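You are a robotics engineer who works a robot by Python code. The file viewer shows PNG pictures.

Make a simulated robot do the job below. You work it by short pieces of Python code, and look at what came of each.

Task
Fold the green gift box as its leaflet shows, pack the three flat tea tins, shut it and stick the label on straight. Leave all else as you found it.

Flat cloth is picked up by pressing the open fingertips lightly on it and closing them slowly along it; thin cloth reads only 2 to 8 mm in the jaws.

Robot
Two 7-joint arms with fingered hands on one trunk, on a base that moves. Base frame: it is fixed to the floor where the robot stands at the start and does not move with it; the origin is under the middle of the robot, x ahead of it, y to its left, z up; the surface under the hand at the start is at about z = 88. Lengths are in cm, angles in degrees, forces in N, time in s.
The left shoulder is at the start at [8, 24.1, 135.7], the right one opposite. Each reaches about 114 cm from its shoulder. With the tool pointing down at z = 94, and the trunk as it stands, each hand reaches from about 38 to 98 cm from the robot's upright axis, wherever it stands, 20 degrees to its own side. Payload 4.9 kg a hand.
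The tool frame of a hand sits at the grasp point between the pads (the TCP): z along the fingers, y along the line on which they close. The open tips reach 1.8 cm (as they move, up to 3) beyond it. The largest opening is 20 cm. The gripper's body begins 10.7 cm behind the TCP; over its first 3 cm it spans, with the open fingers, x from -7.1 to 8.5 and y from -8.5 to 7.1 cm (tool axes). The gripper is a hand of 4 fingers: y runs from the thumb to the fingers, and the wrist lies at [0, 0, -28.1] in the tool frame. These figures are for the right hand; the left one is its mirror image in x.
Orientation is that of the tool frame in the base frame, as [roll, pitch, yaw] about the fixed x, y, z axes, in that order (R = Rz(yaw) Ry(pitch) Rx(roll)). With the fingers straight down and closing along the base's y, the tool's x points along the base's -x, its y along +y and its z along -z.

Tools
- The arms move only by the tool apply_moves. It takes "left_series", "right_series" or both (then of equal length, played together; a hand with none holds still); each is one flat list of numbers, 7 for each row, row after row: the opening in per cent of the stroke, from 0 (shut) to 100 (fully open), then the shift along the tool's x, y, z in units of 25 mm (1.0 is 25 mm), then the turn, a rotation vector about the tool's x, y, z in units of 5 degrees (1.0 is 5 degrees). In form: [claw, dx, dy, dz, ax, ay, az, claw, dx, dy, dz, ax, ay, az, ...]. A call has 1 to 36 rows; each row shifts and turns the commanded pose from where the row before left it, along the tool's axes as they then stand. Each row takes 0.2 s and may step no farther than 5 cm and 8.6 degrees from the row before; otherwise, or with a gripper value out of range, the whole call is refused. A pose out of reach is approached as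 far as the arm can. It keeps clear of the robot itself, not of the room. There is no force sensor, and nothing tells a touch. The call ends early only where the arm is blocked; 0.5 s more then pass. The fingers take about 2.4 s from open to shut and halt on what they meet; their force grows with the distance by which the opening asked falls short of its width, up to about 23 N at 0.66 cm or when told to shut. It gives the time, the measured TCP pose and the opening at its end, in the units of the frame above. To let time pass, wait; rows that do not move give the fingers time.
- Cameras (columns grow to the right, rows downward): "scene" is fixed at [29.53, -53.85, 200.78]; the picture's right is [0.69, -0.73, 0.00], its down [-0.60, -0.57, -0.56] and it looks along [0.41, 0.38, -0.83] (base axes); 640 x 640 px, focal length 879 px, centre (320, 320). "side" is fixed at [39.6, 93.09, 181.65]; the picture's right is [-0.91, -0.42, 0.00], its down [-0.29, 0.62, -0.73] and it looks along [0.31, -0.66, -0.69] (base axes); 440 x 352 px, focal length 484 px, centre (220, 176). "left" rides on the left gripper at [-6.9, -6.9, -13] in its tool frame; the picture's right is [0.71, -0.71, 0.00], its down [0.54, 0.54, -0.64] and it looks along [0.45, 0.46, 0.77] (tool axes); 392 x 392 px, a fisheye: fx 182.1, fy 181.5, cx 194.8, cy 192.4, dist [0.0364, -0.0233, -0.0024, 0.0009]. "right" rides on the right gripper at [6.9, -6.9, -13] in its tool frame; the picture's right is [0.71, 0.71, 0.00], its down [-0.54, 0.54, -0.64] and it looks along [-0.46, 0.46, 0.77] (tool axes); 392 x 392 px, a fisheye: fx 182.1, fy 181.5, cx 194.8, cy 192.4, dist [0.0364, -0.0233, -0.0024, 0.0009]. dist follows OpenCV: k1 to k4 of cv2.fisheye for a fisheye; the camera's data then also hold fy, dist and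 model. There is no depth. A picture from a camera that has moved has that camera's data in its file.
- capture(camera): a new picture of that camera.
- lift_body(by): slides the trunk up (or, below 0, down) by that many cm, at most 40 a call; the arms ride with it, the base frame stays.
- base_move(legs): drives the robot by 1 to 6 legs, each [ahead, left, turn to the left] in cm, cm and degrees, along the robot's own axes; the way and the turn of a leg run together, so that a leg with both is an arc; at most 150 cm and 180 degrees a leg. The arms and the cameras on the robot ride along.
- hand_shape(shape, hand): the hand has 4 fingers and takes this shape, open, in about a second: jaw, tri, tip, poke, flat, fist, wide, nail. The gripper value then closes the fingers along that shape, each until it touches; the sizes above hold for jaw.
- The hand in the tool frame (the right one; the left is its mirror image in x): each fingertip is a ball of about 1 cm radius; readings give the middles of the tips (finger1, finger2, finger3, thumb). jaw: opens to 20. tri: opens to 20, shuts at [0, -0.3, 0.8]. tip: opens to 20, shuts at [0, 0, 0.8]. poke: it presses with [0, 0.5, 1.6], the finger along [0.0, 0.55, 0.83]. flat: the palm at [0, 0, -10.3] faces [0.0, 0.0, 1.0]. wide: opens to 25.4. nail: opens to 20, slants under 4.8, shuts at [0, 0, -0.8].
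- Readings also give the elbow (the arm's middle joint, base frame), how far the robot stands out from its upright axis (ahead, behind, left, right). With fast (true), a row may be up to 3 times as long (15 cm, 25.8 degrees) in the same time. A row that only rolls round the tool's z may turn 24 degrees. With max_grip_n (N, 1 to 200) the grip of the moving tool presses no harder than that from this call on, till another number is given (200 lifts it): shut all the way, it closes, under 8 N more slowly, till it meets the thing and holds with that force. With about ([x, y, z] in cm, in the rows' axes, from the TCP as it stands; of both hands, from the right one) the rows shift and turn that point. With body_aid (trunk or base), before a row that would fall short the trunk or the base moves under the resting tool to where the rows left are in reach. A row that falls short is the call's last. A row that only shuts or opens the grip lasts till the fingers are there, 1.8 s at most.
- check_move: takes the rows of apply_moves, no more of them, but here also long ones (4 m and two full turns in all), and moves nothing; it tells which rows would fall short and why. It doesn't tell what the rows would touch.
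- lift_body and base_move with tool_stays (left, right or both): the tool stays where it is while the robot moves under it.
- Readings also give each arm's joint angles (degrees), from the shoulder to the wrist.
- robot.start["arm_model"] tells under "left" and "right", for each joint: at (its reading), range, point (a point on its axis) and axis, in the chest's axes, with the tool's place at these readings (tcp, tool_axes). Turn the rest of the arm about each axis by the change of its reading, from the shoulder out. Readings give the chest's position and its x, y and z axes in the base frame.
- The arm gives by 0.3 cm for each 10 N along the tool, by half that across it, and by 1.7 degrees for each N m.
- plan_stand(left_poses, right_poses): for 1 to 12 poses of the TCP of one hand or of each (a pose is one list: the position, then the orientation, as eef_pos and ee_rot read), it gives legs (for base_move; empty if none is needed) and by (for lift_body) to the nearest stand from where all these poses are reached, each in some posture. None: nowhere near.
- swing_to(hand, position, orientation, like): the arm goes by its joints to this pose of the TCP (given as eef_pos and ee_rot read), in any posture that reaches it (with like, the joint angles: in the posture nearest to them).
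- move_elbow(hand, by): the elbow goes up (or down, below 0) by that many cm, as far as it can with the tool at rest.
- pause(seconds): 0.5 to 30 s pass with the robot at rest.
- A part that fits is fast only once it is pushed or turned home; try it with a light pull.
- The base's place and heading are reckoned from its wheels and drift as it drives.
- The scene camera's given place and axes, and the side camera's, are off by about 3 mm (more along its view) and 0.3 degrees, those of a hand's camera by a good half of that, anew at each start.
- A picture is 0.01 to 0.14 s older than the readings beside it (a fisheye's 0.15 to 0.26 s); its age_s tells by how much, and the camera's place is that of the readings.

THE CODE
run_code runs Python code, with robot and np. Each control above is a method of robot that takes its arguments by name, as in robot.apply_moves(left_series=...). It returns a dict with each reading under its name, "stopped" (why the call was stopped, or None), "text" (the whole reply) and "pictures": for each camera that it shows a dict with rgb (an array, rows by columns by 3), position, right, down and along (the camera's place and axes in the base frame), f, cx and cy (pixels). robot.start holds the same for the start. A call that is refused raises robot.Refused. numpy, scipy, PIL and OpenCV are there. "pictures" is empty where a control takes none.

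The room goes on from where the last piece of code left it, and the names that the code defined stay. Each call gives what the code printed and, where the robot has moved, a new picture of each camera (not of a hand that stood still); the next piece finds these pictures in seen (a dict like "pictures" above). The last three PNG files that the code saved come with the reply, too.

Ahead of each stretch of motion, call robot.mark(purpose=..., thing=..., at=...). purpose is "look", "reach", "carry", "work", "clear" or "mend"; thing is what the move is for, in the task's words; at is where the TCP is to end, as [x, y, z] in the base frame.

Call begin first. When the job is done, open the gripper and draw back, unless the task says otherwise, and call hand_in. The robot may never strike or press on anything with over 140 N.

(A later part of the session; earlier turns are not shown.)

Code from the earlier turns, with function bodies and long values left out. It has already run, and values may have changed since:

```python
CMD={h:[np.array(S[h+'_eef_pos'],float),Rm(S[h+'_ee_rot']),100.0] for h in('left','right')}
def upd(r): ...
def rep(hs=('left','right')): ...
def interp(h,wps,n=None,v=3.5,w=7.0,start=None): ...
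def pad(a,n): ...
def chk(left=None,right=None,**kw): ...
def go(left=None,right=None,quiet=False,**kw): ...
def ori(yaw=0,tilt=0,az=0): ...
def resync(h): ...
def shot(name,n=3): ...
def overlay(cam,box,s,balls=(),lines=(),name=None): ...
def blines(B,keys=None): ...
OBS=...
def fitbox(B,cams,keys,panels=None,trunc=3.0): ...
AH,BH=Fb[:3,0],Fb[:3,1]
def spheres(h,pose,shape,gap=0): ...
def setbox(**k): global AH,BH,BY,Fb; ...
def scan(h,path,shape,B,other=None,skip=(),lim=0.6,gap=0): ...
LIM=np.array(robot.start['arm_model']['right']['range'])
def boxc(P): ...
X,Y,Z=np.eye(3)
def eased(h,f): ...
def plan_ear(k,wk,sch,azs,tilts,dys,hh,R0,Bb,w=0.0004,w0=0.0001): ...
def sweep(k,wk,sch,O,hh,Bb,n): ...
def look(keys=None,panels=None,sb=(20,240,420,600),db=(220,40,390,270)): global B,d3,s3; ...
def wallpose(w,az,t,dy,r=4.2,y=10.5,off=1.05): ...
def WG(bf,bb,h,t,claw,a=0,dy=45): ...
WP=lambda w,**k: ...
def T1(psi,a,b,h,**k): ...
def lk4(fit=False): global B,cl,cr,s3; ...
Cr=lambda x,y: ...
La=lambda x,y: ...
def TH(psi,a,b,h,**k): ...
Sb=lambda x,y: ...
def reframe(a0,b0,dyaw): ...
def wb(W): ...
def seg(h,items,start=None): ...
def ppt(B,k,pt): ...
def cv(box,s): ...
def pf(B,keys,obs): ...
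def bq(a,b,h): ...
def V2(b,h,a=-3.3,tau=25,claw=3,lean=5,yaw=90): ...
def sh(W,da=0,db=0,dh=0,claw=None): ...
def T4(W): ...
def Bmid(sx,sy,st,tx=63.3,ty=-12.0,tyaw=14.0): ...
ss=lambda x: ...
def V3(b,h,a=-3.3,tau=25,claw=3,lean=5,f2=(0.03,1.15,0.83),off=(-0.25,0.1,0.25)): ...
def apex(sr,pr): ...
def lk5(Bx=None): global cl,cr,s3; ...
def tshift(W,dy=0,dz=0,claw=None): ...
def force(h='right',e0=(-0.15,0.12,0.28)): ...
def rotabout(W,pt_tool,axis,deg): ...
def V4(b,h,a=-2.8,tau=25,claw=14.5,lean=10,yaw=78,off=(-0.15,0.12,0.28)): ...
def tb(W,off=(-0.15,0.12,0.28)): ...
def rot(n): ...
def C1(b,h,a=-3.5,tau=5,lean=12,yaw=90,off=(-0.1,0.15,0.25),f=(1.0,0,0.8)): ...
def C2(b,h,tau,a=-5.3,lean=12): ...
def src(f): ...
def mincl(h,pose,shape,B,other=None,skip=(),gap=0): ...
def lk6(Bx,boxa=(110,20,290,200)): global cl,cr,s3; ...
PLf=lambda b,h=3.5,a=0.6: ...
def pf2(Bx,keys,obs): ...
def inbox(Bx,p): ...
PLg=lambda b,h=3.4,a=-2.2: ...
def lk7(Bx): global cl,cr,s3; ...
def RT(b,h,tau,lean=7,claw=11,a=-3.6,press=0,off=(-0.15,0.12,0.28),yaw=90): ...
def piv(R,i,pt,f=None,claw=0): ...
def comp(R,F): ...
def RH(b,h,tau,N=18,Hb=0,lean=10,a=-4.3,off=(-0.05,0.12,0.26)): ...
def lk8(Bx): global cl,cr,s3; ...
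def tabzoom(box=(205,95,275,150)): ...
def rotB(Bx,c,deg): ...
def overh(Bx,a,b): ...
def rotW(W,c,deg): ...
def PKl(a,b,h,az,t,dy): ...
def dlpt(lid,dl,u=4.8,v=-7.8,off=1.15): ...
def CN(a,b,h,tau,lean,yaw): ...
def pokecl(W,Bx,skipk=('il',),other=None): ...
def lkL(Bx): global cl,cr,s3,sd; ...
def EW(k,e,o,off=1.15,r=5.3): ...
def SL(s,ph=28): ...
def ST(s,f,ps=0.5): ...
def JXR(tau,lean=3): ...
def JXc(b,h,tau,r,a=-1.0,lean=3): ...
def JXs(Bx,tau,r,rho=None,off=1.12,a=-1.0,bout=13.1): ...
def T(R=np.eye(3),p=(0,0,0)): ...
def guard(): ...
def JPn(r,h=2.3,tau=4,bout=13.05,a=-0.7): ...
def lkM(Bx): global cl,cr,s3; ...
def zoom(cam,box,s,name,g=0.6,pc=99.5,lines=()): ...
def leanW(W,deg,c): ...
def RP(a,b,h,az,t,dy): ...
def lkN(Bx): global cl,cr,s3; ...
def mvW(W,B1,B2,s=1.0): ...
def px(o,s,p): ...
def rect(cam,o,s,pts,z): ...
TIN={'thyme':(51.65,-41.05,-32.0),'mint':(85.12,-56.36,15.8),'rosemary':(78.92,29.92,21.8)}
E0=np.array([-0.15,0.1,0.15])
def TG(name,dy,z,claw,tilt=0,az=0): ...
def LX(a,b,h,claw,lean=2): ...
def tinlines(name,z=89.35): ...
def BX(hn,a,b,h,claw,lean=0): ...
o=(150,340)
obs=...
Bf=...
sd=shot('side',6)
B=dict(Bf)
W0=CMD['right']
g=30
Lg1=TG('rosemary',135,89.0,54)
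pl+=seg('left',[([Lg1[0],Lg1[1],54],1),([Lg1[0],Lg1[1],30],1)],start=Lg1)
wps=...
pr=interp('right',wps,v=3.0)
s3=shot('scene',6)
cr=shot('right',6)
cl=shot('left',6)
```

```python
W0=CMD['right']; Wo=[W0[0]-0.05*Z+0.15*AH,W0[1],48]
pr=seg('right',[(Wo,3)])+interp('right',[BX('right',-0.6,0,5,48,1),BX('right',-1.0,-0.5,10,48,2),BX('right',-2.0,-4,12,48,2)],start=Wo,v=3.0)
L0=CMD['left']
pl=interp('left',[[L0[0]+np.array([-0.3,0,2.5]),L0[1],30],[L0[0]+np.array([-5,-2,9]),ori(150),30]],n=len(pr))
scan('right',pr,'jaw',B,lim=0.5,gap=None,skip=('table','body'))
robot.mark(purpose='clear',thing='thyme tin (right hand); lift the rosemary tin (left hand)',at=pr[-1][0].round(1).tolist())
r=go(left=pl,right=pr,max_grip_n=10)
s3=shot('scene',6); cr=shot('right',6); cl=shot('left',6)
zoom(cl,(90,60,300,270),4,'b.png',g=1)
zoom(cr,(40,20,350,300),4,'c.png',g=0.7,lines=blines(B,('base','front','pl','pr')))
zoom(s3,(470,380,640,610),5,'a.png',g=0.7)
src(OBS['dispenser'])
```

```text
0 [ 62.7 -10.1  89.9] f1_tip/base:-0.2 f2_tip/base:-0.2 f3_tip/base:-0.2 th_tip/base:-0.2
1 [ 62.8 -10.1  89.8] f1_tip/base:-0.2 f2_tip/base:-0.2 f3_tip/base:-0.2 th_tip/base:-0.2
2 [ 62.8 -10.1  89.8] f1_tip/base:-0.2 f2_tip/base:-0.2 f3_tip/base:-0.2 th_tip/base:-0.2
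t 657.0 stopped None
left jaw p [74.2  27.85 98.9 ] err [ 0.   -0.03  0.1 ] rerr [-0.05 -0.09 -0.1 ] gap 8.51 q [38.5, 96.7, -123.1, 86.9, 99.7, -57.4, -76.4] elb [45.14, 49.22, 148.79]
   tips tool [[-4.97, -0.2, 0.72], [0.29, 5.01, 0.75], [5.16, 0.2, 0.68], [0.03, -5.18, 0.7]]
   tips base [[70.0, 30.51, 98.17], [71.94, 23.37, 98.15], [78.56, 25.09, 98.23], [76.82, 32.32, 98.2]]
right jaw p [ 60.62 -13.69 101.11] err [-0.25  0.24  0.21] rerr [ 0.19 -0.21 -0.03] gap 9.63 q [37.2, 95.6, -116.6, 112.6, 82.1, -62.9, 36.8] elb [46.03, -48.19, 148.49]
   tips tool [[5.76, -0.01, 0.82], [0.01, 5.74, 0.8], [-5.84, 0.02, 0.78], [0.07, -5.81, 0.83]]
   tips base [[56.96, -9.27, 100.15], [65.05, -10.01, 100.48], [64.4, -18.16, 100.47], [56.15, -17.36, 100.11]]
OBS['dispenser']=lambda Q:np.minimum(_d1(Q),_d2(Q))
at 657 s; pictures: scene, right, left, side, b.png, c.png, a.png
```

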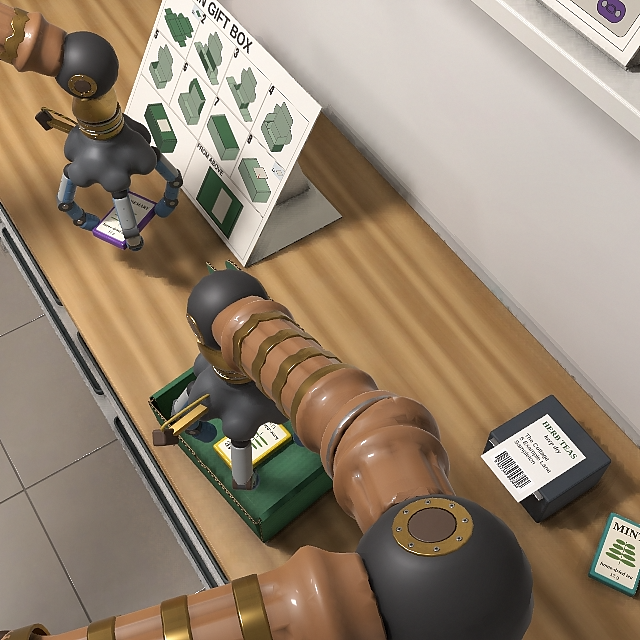

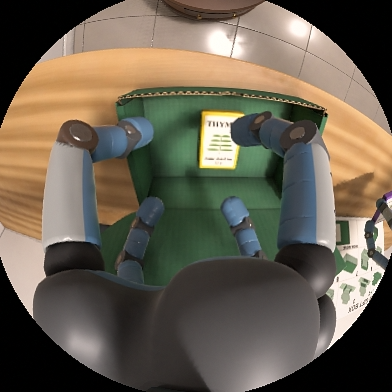

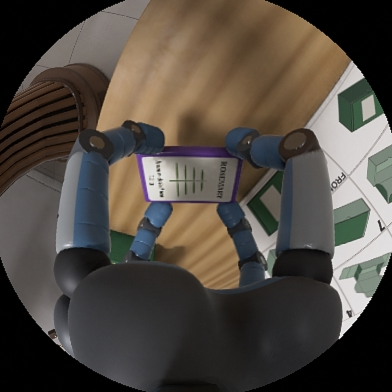

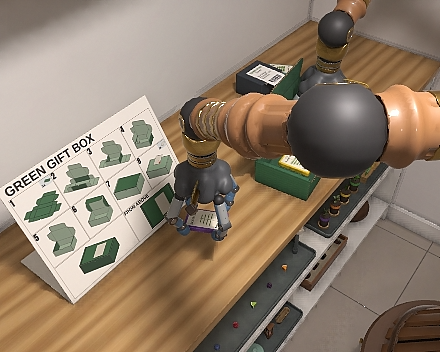

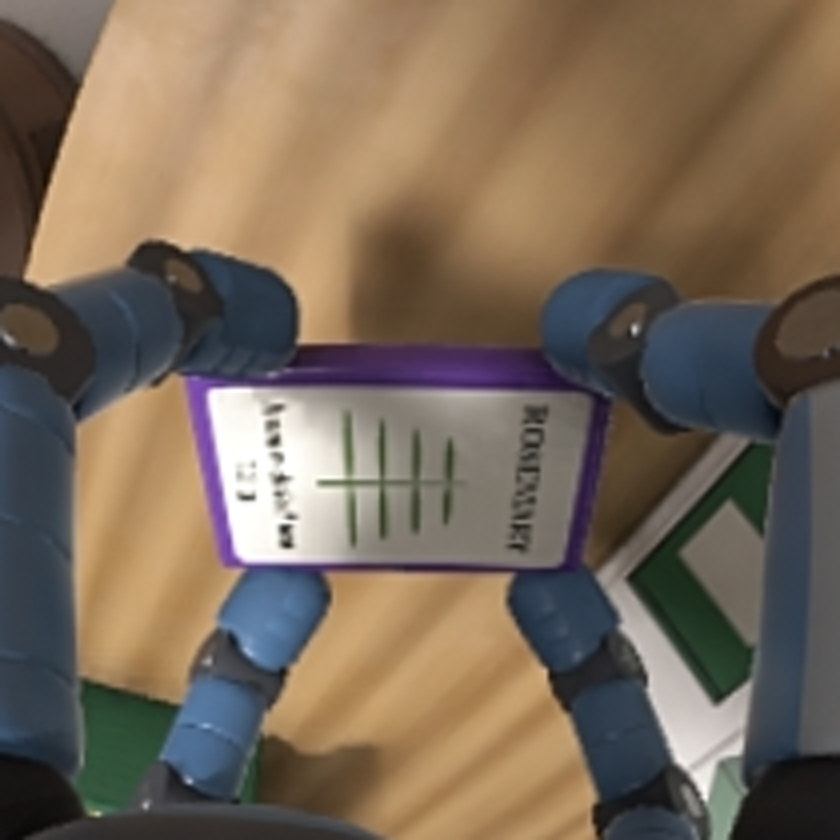

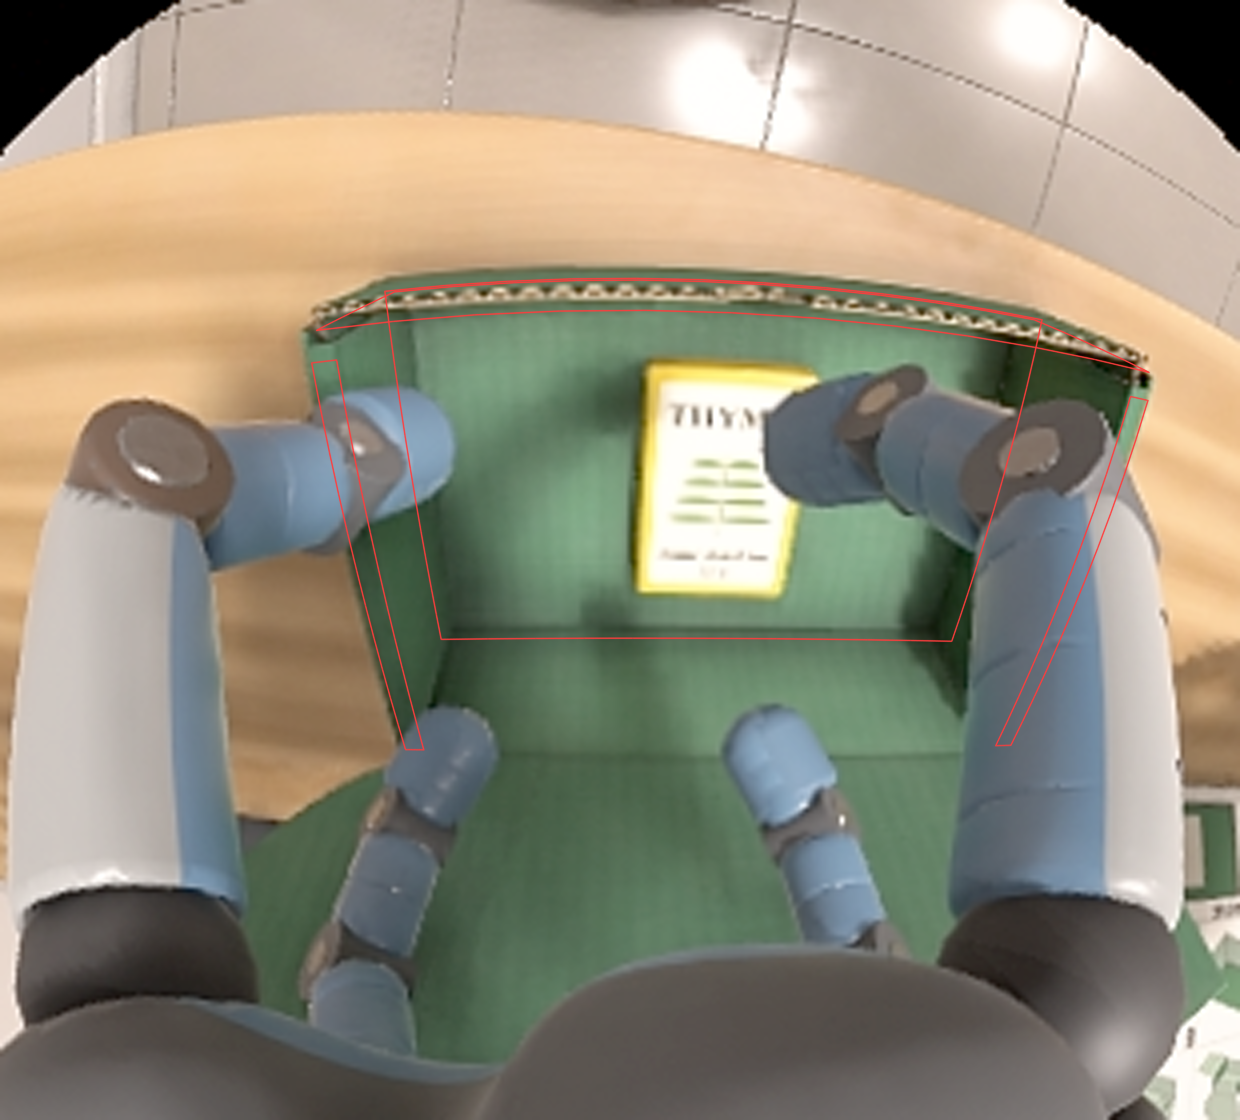

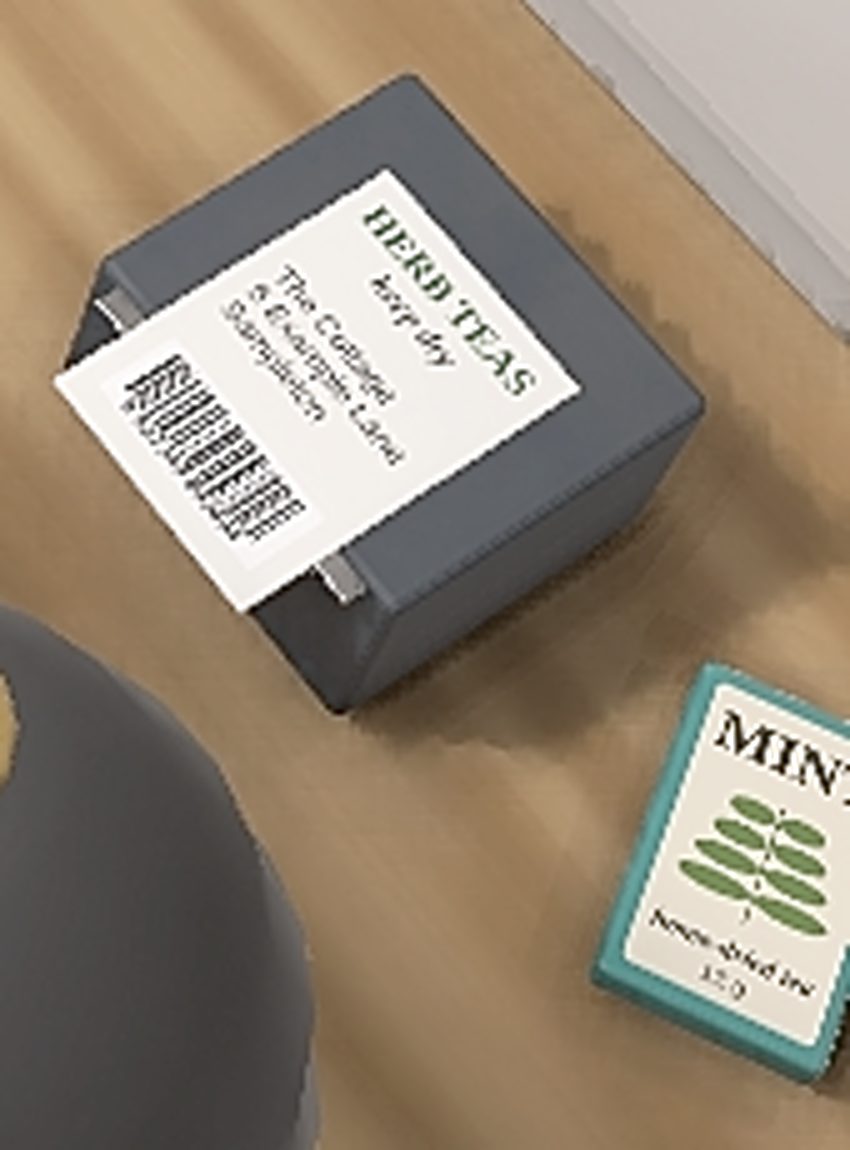

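```python
D=rect(s3,(470,380),5,[(103,258),(410,70),(707,402),(393,615)],95.3)
rect(s3,(470,380),5,[(340,717),(636,520)],88.0)
Pt=rect(cr,(40,20),4,[(648,368),(637,594),(783,597)],89.55); ct=(Pt[0]+Pt[2])/2; print('thyme in box',boxc(ct))
Bc=pf2(B,['x','y','yaw','front'],[(cr,'base',(-7.74,-11.9),None,px((40,20),4,(383,277))),(cr,'front',(7.35,11.55),'R',px((40,20),4,(312,312))),(cr,'front',(7.35,11.55),'L',px((40,20),4,(1143,358))),(cr,'base',(7.68,-11.05),None,px((40,20),4,(447,630)))])
overlay(s3,(130,350,330,560),5,lines=blines(B,('front','pl','pr','sr')),name='a.png')
n_=np.array([D[2,1]-D[3,1],D[3,0]-D[2,0],0]); n_/=np.linalg.norm(n_)
for off,cw in ((0,55),(0.4,50),(0.6,49)):
    W=TG('mint',-45,89,cw); W[0]=W[0]-off*np.array([np.cos(np.radians(15.8)),np.sin(np.radians(15.8)),0])+E0*np.array([1,1,0])
    Q,rr,N=spheres('right',W,'jaw',cw*0.2); d=(Q-D[3])@n_-rr; d[Q[:,2]>96.5]=9; i=d.argmin(); print(off,cw,N[i],d[i].round(2),Q[i].round(1))
```

```text
[[84.24, -34.38], [94.62, -37.05], [91.72, -48.44], [81.19, -45.85]] c [ 87.94 -41.43  95.3 ] len [10.72 11.75 10.84 11.87] ang [ -14.4 -104.3  166.2   75.1]
[[81.39, -45.94], [91.65, -48.58]] c [ 86.52 -47.26  88.  ] len [10.59 10.59] ang [-14.5 165.5]
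[[57.97, -12.42], [67.19, -13.52], [67.81, -7.6]] c [ 64.32 -11.18  89.55] len [ 9.28  5.95 10.95] ang [  -6.8   84.  -153.9]
thyme in box [-0.21 -0.    1.45]
{'x': 62.7, 'y': -10.18, 'yaw': -5.66, 'front': 85.63} [[-0.9, 0.2], [-0.8, -0.3], [1.3, 0.7], [1.2, -0.2]]
0 55 f2 0.1 [ 89.2 -49.1  95.2]
0.4 50 f2 0.55 [ 88.6 -49.5  95. ]
0.6 49 f2 0.7 [ 88.4 -49.6  95. ]
at 657 s; pictures: a.png
```

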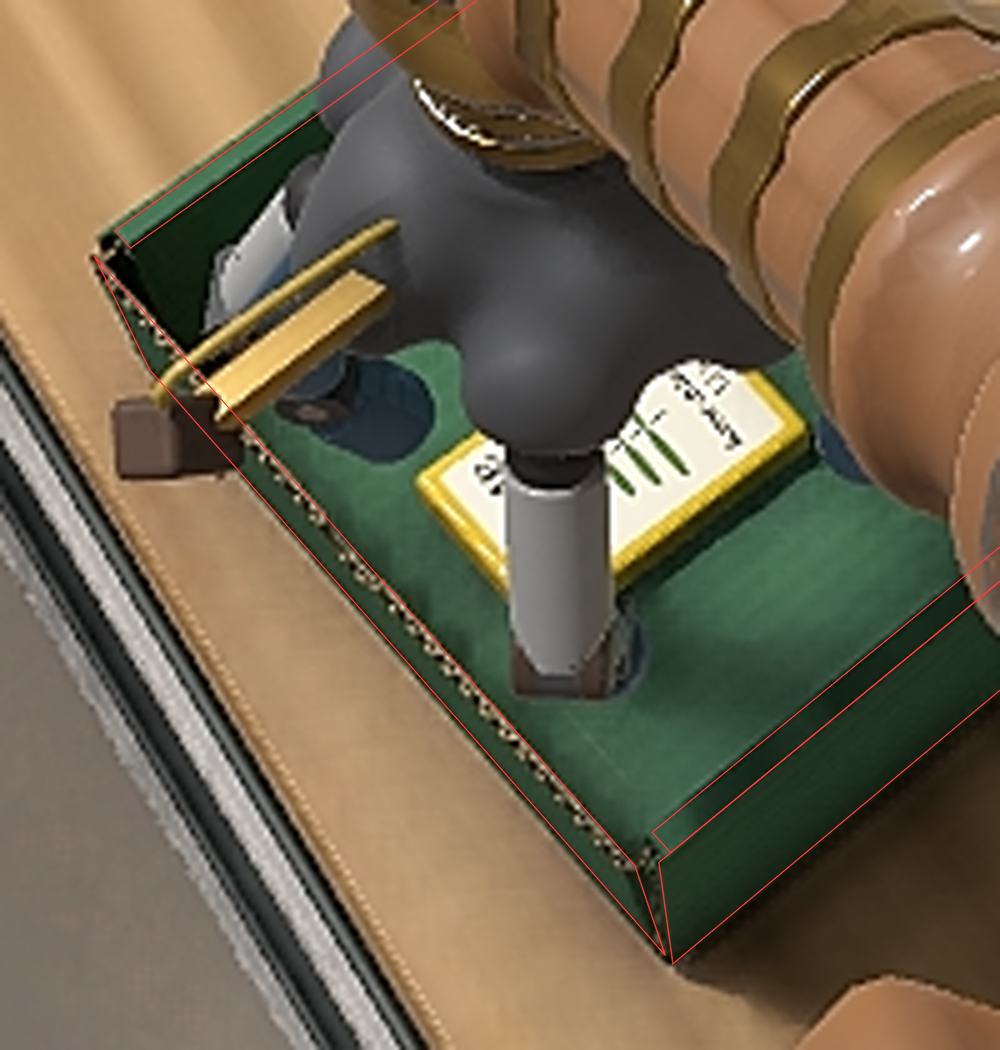

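```python
B.update(x=62.95,y=-10.08,yaw=-5.4); setbox(x=B['x'],y=B['y'],yaw=B['yaw'])
um=np.array([np.cos(np.radians(15.8)),np.sin(np.radians(15.8)),0])
def MG(z,claw):
    W=TG('mint',-45,z,claw); W[0]=W[0]-0.45*um; return W
wr=[[bq(-3.5,-14,13),ori(-48),48],[np.array([61,-38,102.]),ori(-42),49],[np.array([74,-53,101.]),ori(-34),50],MG(97,50)]
pr=interp('right',wr,v=4.2)
wl=[[np.array([66,20,101.]),ori(142),30],BX('left',-2.2,12,12.5,30,2),BX('left',-0.6,1.2,10.5,30,2),BX('left',0.1,0,6,30,1),BX('left',0.2,0,2.5,30,0)]
pl=interp('left',wl,v=2.6)
print(len(pl),len(pr))
scan('right',pr,'jaw',B,lim=1.0,gap=None,skip=('table',))
scan('left',pl,'jaw',B,lim=0.8,gap=8.3,skip=('table',))
prp=pad(pr,len(pl)); print([round(float(np.linalg.norm(a[0]-b[0]))) for a,b in zip(pl,prp)])
chk(left=pl,right=pr)
```

```text
23 17
0 [ 60.1 -15.6 100.9] body/tuck:1.0
13 [ 62.    1.7 101.4] body/tuck:0.8
14 [ 62.1  -0.7 101.3] body/tuck:0.5
15 [ 62.1  -3.3 101. ] body/tuck:0.2
16 [ 62.3  -5.8 100.6] body/tuck:-0.1
17 [ 62.4  -7.8 100. ] body/tuck:-0.4
18 [62.6 -9.1 99.2] body/lid:0.2 body/tuck:-0.6
19 [62.9 -9.9 97.3] f3/lid:0.8 th/lid:0.8 body/lid:-0.8 body/tuck:-0.9
20 [ 63.2 -10.2  94.8] f3/lid:0.7 th/lid:0.7 body/lid:-1.1 body/tuck:-0.8
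21 [ 63.3 -10.2  92.5] body/lid:-1.1
22 [ 63.3 -10.2  91.4] body/lid:-1.0 wrist/tuck:0.4
[45, 47, 48, 50, 51, 53, 54, 55, 56, 57, 57, 58, 58, 58, 57, 57, 56, 54, 52, 52, 51, 51, 52]
every row is in reach
left fingertips at the last pose, as now bent (base frame): [[60.2, -6.2, 90.8], [59.6, -13.6, 90.7], [66.3, -14.2, 90.7], [67.2, -6.9, 90.8]]
right fingertips at the last pose, as now bent (base frame): [[79.7, -53.6, 97.1], [87.6, -51.4, 97.1], [89.8, -59.2, 97.0], [81.9, -61.5, 97.0]]
at 657 s; pictures: scene, side
```

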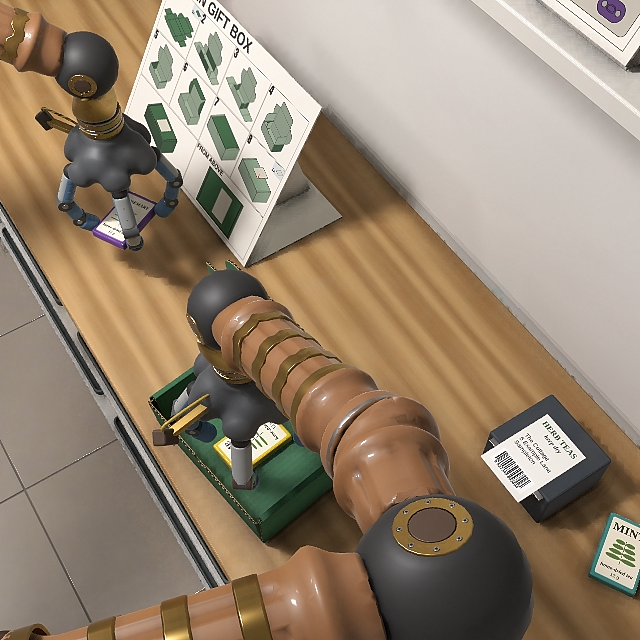

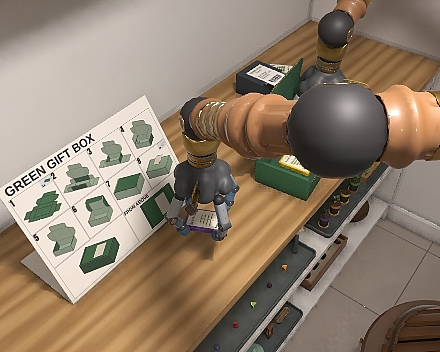

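```python
wl=[[np.array([66,20,101.]),ori(142),30],BX('left',-2.4,12,12.5,30,2),BX('left',-0.9,1.2,10.5,30,3),BX('left',-0.2,0,6,30,2),BX('left',0.0,0,2.55,30,1)]
pl=interp('left',wl,v=2.7)
robot.mark(purpose='carry',thing='rosemary tin (left hand); the right hand reaches for the mint tin',at=pl[-1][0].round(1).tolist())
r=go(left=pl,right=pr,max_grip_n=10)
s3=shot('scene',6); cr=shot('right',6); cl=shot('left',6)
zoom(cl,(60,40,330,290),4,'b.png',g=0.7)
zoom(cr,(90,60,320,270),5,'c.png',g=0.8,lines=tinlines('mint')+[np.vstack([D,D[:1]])])
```

```text
t 662.8 stopped None
left jaw p [ 62.95 -10.27  91.61] err [-0.14 -0.09  0.16] rerr [ 0.17  0.28 -0.1 ] gap 8.51 q [4.1, 88.0, -122.6, 85.3, 89.4, -57.1, -58.3] elb [52.72, 23.85, 142.39]
   tips tool [[-4.97, -0.2, 0.72], [0.29, 5.01, 0.75], [5.16, 0.2, 0.68], [0.03, -5.18, 0.7]]
   tips base [[59.95, -6.31, 90.86], [59.28, -13.68, 90.81], [66.09, -14.38, 90.96], [66.97, -7.0, 90.96]]
right jaw p [ 84.5  -56.49  97.63] err [-0.34  0.09 -0.17] rerr [ 0.22 -0.01 -0.  ] gap 9.83 q [38.4, 81.9, -110.7, 33.4, 103.1, -71.6, -66.4] elb [44.92, -48.44, 138.25]
   tips tool [[5.92, -0.05, 0.78], [0.07, 5.89, 0.78], [-5.9, -0.01, 0.75], [0.03, -5.84, 0.88]]
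   tips base [[79.31, -53.64, 96.86], [87.31, -51.31, 96.87], [89.65, -59.37, 96.87], [81.62, -61.57, 96.73]]
at 663 s; pictures: scene, right, left, side, b.png, c.png
```

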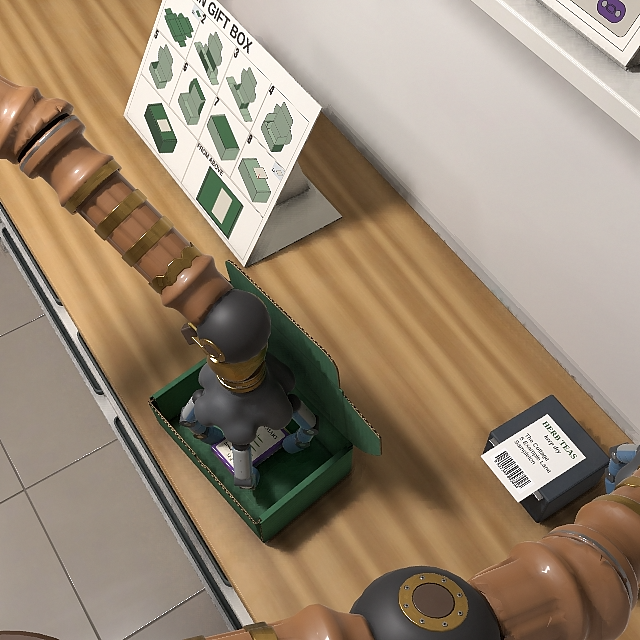

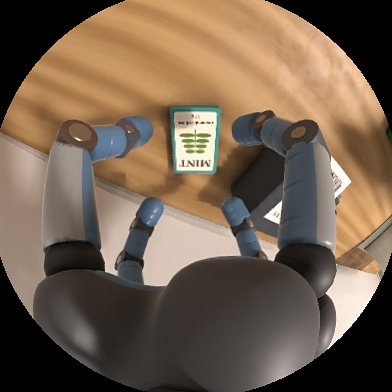

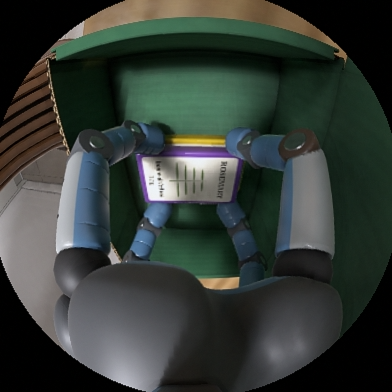

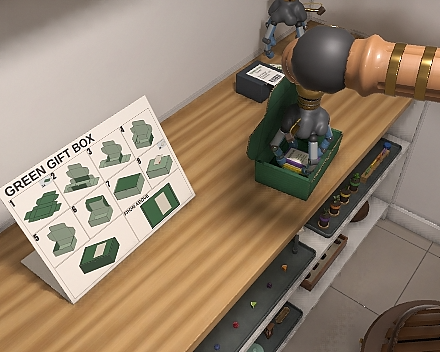

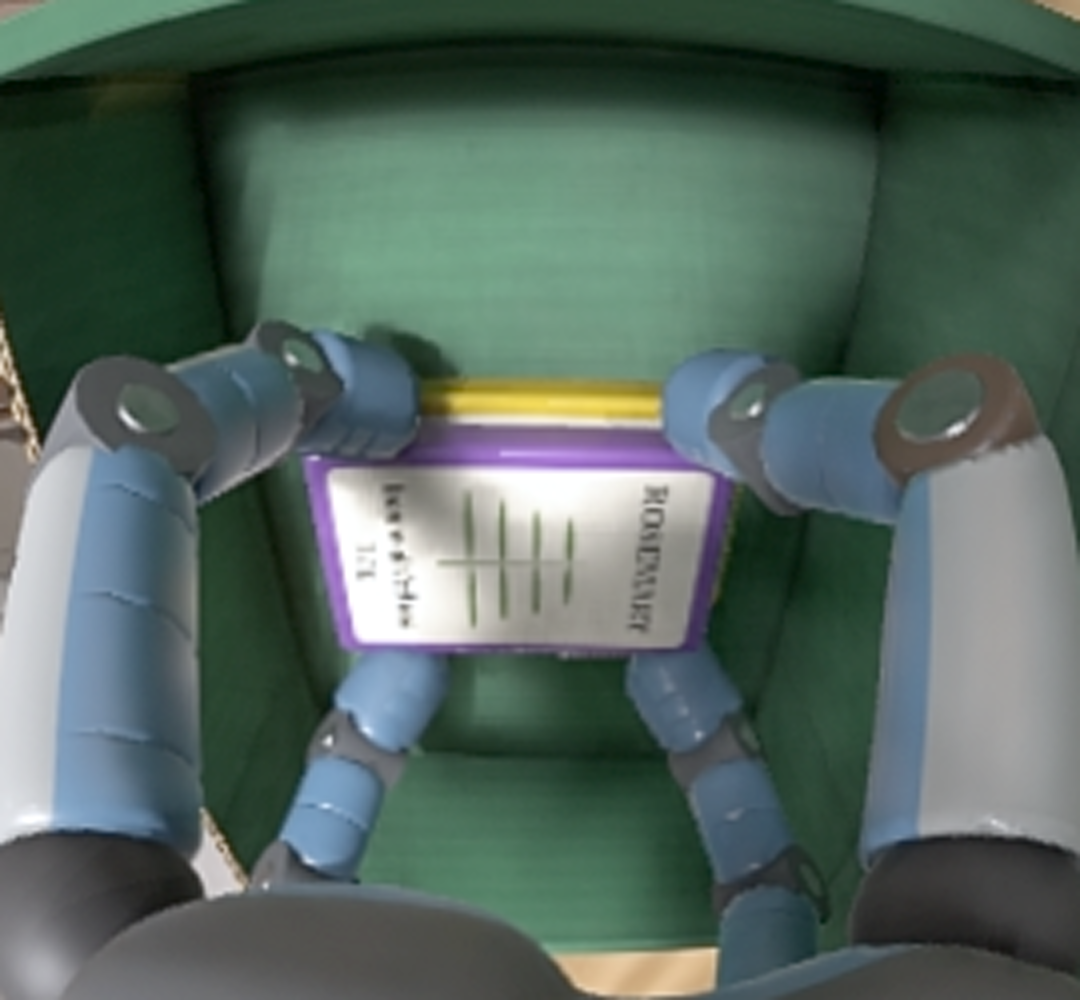

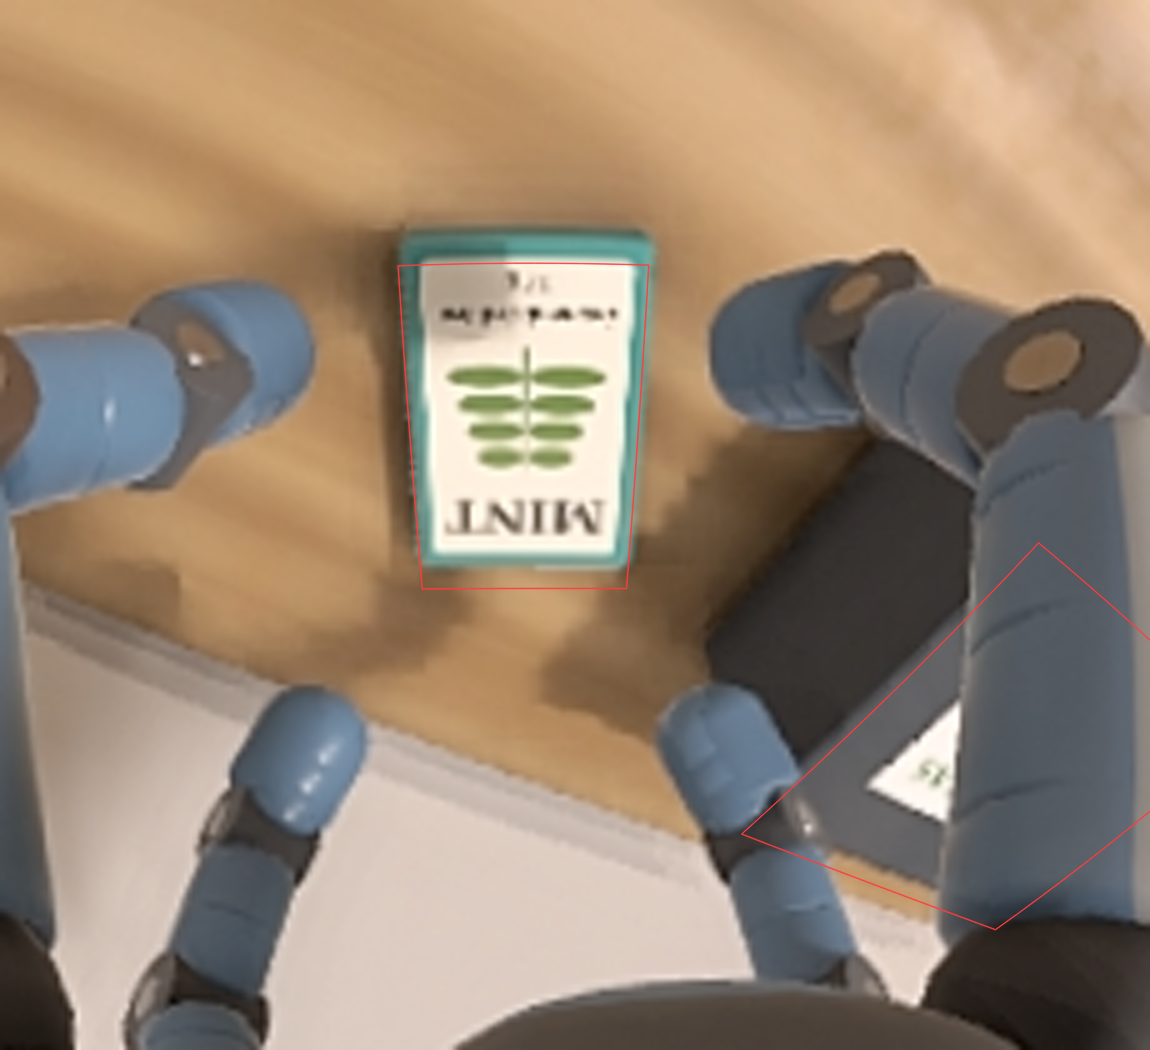

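```python
L0=CMD['left']; La=[L0[0]+0.5*BH+0.2*AH,L0[1],30]; Lo=[La[0]-0.05*Z,La[1],47]
pl=seg('left',[(La,2),(Lo,3)])+interp('left',[BX('left',-0.1,0.5,6,47,2),BX('left',-0.9,1.0,10.5,47,3),BX('left',-2.4,6,12.5,47,2)],start=Lo,v=3.0)
R0=CMD['right']; vm=np.array([-um[1],um[0],0])
Wm=[R0[0]+0.28*vm-0.25*um,R0[1],48]; Wm[0][2]=89.95
pr=interp('right',[[Wm[0]+3*Z-0.2*um,Wm[1],48],Wm],n=8)
chk(left=pl,right=pr)
robot.mark(purpose='reach',thing='mint tin (right hand); the left hand lets go of the rosemary tin',at=Wm[0].round(1).tolist())
r=go(left=pl,right=pr,max_grip_n=10)
s3=shot('scene',6); cr=shot('right',6); cl=shot('left',6)
zoom(cl,(60,40,330,290),4,'b.png',g=0.7)
zoom(cr,(90,60,320,270),5,'c.png',g=0.8)
```

```text
right hand would fall short: row 7 (row 7: the arm is stretched; short by 0.7 cm and 0.0 degrees; the last pose is in reach with the trunk moved by -5.0 cm; with body_aid the robot looks for a place from which the rows are in reach)
left fingertips at the last pose, as now bent (base frame): [[58.1, 0.0, 100.6], [57.5, -7.4, 100.6], [64.3, -8.0, 100.8], [65.1, -0.7, 100.9]]
right fingertips at the last pose, as now bent (base frame): [[79.3, -53.3, 89.2], [87.3, -51.0, 89.2], [89.6, -59.1, 89.2], [81.6, -61.3, 89.2]]
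!! time_s: 665.9
left_eef_pos: [62.95, -9.79, 94.84]
left_ee_rot: [-178.8, -1.1, -50.4]
left_finger_gap: 9.31
left_shape: jaw
left_fingertips: [[-5.7, -0.06, 0.82], [0.02, 5.54, 0.83], [5.74, -0.07, 0.77], [-0.02, -5.7, 0.79]]
left_joint angles: [5.3, 91.9, -122.0, 89.3, 90.3, -57.7, -56.5]
left_elbow: [53.27, 24.66, 145.15]
right_eef_pos: [84.47, -56.23, 90.74]
right_ee_rot: [179.9, -0.2, 150.7]
right_finger_gap: 9.61
right_shape: jaw
right_fingertips: [[5.78, -0.05, 0.81], [-0.08, 5.77, 0.75], [-5.69, 0.02, 0.68], [0.0, -5.73, 0.77]]
right_joint angles: [25.8, 73.3, -111.1, 6.0, 109.6, -71.0, -80.7]
right_elbow: [47.94, -39.08, 131.45]
right hand out of reach, approached as far as the arm can: row 7 (row 7: the arm is stretched; short by 0.4 cm and 0.0 degrees)
left joints allow a turn about the tool's z of: [110.0, -230.0]
right joints allow a turn about the tool's z of: [250.0, -100.0]
trunk travel left (down, up): [-47.5, 36.5]
robot x, y, heading: [0.25, -0.18, -0.2]
stands out: [93.8, 30.0, 32.4, 65.8]
chest position: [0.84, -0.19, 145.73]
chest axes: [[1.0, 0.0, -0.0059], [0.0, 1.0, 0.0017], [0.0059, -0.0017, 1.0]]
t 665.9 stopped None
left jaw p [62.95 -9.79 94.84] err [ 1.7  -5.81 -6.56] rerr [0.11 0.37 0.01] gap 9.31 q [5.3, 91.9, -122.0, 89.3, 90.3, -57.7, -56.5] elb [53.27, 24.66, 145.15]
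   tips tool [[-5.7, -0.06, 0.82], [0.02, 5.54, 0.83], [5.74, -0.07, 0.77], [-0.02, -5.7, 0.79]]
   tips base [[59.39, -5.36, 93.91], [58.72, -13.34, 93.89], [66.68, -14.17, 94.18], [67.35, -6.14, 94.17]]
right jaw p [ 84.47 -56.23  90.74] err [-0.05  0.15  0.79] rerr [ 0.18  0.13 -0.1 ] gap 9.61 q [25.8, 73.3, -111.1, 6.0, 109.6, -71.0, -80.7] elb [47.94, -39.08, 131.45]
   tips tool [[5.78, -0.05, 0.81], [-0.08, 5.77, 0.75], [-5.69, 0.02, 0.68], [0.0, -5.73, 0.77]]
   tips base [[79.4, -53.44, 89.95], [87.36, -51.23, 90.0], [89.44, -58.99, 90.04], [81.66, -61.22, 89.96]]
at 666 s; pictures: scene, right, left, side, b.png, c.png
```

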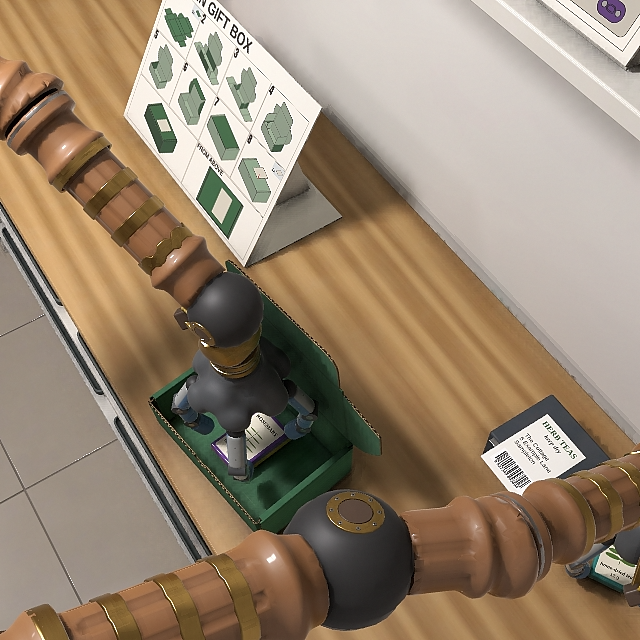

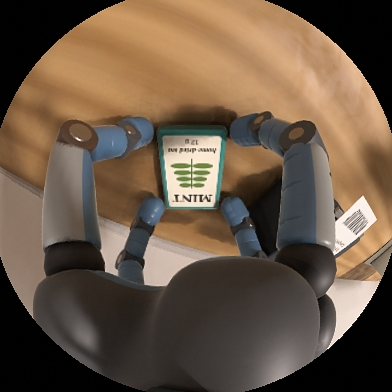

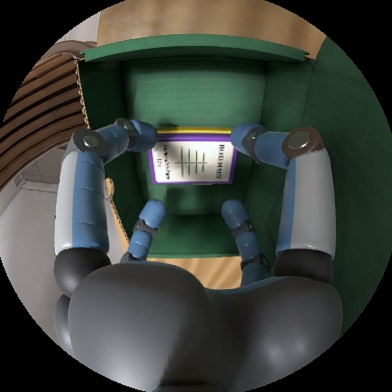

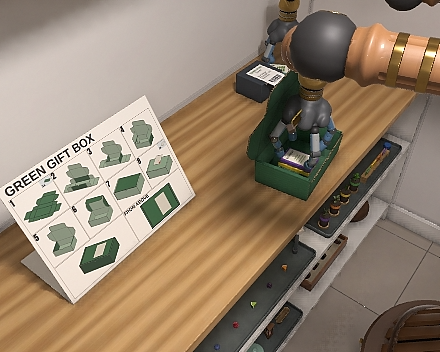

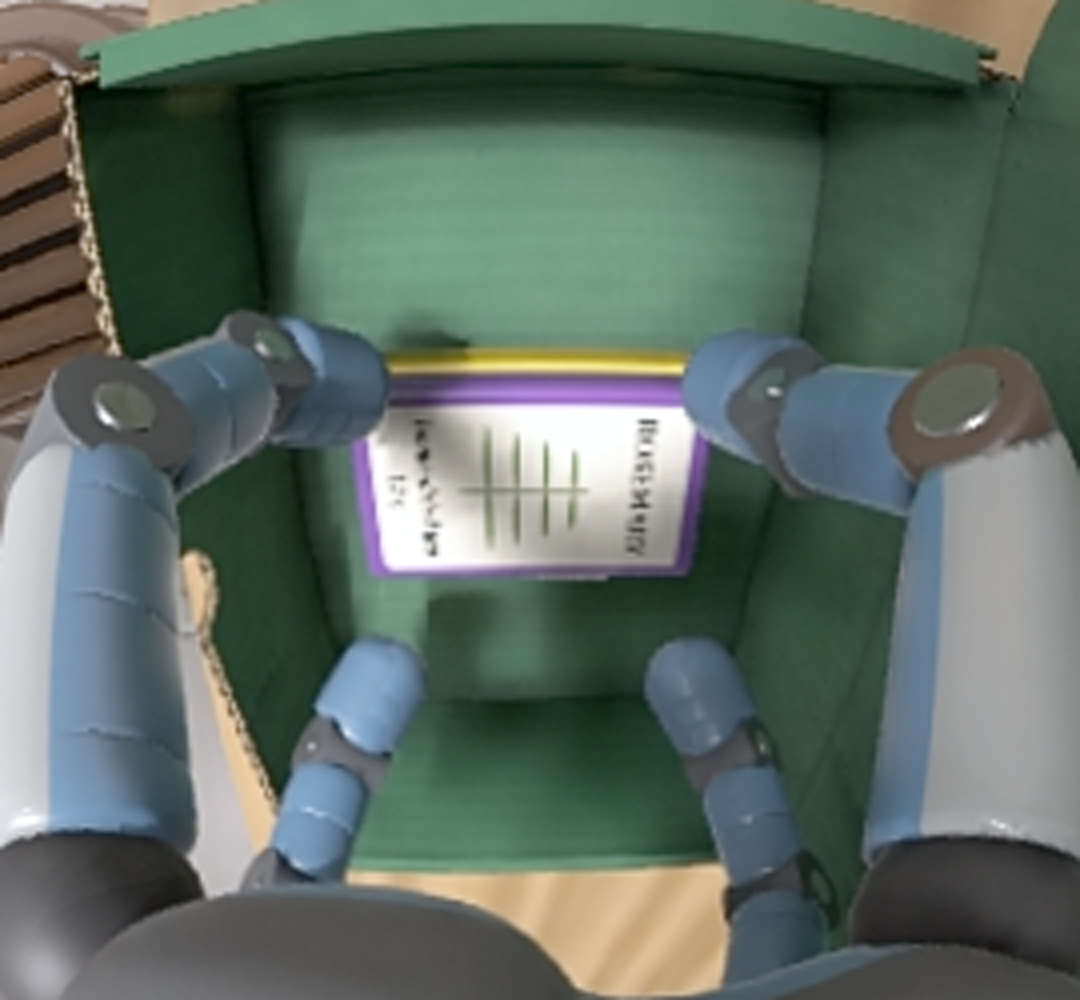

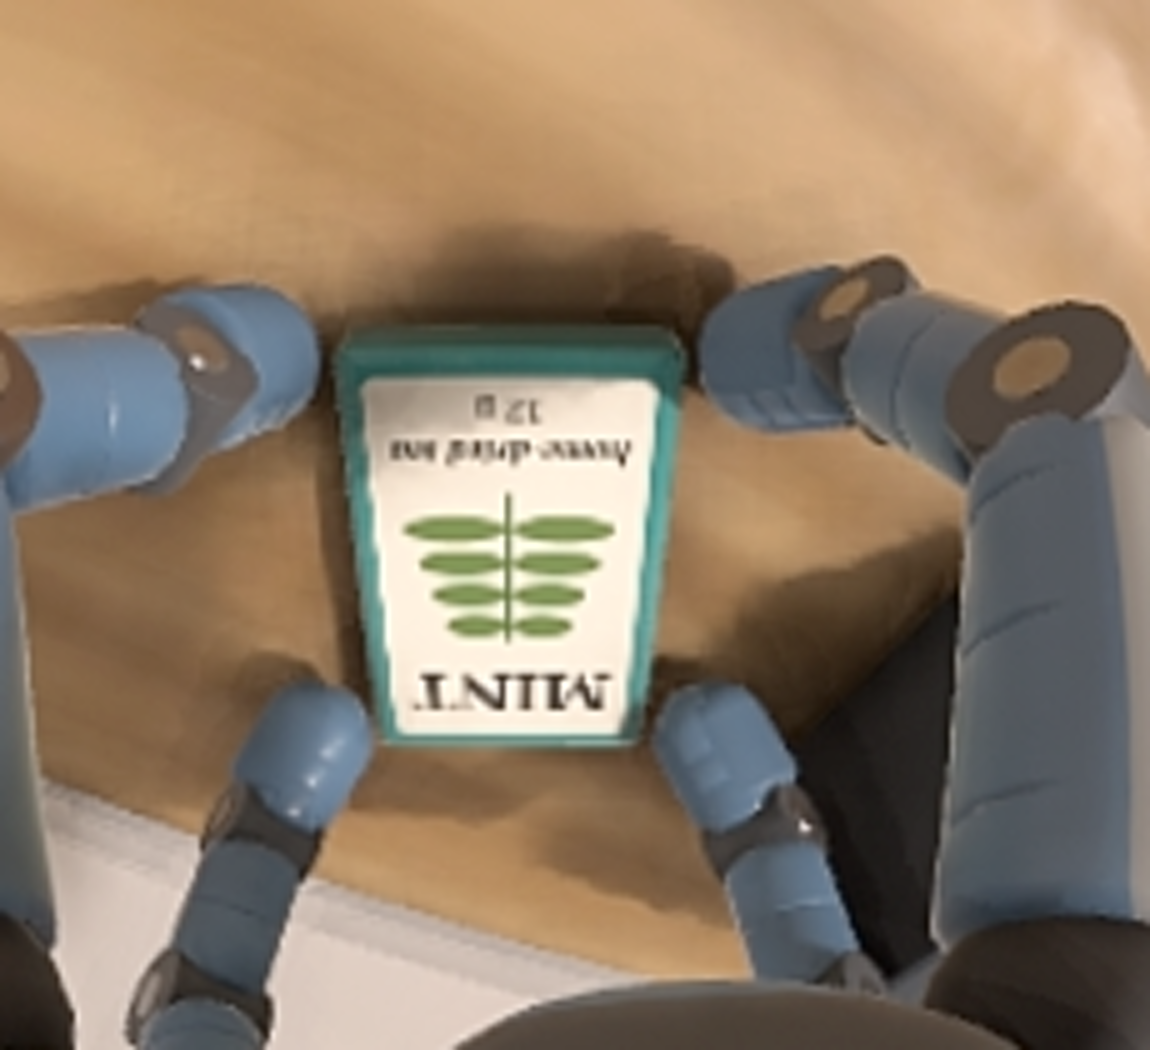

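```python
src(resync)
robot.mark(purpose='reach',thing='mint tin',at=Wm[0].round(1).tolist())
r=upd(robot.lift_body(by=-5,tool_stays='both')); print(r['stopped']); rep(['left','right'])
print(CMD)
```

```text
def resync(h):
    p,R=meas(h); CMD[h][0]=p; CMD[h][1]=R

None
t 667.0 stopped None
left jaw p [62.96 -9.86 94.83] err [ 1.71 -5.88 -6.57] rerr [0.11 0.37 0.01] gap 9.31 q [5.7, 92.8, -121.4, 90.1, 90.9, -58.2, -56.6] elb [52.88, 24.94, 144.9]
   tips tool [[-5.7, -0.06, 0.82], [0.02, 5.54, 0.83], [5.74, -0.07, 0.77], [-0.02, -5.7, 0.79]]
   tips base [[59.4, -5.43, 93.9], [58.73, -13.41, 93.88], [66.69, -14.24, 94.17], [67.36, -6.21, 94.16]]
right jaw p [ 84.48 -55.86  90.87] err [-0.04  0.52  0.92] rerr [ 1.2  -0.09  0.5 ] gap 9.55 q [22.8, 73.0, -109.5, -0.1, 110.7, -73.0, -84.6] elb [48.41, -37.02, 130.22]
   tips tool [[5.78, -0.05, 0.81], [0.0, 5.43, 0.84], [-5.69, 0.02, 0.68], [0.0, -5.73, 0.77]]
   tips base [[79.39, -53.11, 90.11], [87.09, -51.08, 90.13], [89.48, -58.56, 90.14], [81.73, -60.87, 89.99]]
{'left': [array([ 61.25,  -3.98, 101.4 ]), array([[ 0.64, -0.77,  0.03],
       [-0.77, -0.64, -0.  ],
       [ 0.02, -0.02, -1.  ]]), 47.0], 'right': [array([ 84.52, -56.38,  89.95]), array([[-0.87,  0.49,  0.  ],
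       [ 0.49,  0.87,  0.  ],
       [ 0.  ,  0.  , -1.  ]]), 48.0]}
at 667 s; pictures: scene, right, side
```

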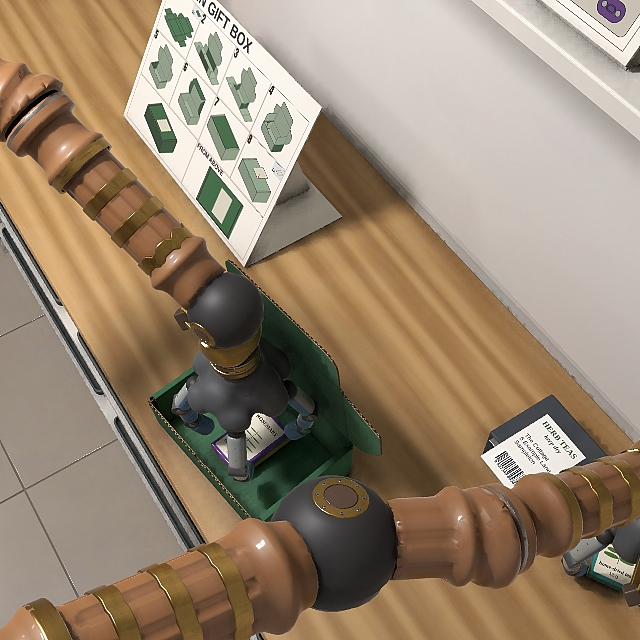

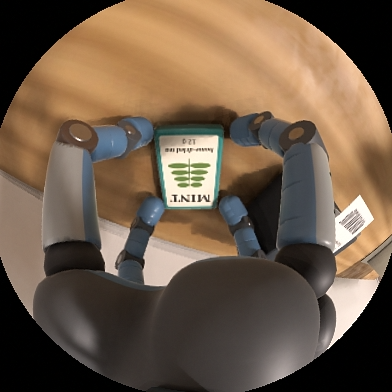

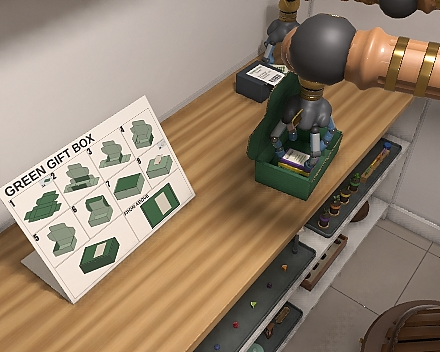

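```python
print(r['text'])
s4=shot('scene',6)
zoom(s4,(470,380,640,610),4,'a.png',g=0.7,lines=[np.vstack([D,D[:1]])])
print(LIM)
Wt=[Wm[0],Wm[1],48]
resync('left'); resync('right')
chk(right=seg('right',[([Wm[0]+1.0*Z,Wm[1],48],1),(Wt,1)]))
```

```text
time_s: 667.0
left_eef_pos: [62.96, -9.86, 94.83]
left_ee_rot: [-178.8, -1.1, -50.4]
left_finger_gap: 9.31
left_shape: jaw
left_fingertips: [[-5.7, -0.06, 0.82], [0.02, 5.54, 0.83], [5.74, -0.07, 0.77], [-0.02, -5.7, 0.79]]
left_joint angles: [5.7, 92.8, -121.4, 90.1, 90.9, -58.2, -56.6]
left_elbow: [52.88, 24.94, 144.9]
right_eef_pos: [84.48, -55.86, 90.87]
right_ee_rot: [178.9, -0.5, 151.3]
right_finger_gap: 9.55
right_shape: jaw
right_fingertips: [[5.78, -0.05, 0.81], [0.0, 5.43, 0.84], [-5.69, 0.02, 0.68], [0.0, -5.73, 0.77]]
right_joint angles: [22.8, 73.0, -109.5, -0.1, 110.7, -73.0, -84.6]
right_elbow: [48.41, -37.02, 130.22]
right hand out of reach, approached as far as the arm can: row 1
trunk travel left (down, up): [-46.2, 37.8]
robot x, y, heading: [0.24, -0.19, -0.2]
stands out: [93.9, 30.0, 32.6, 65.5]
chest position: [0.81, -0.42, 144.61]
chest axes: [[1.0, -0.0005, -0.0055], [0.0005, 1.0, 0.0023], [0.0055, -0.0023, 1.0]]
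[[-107.  107.]
 [ -66.  124.]
 [-147.  147.]
 [   2.  147.]
 [-164.  164.]
 [-115.  115.]
 [-172.  172.]]
every row is in reach
right fingertips at the last pose, as now bent (base frame): [[79.2, -53.8, 89.2], [86.9, -51.9, 89.1], [89.1, -59.6, 89.3], [81.3, -61.8, 89.3]]
at 667 s; pictures: scene, side, a.png
```

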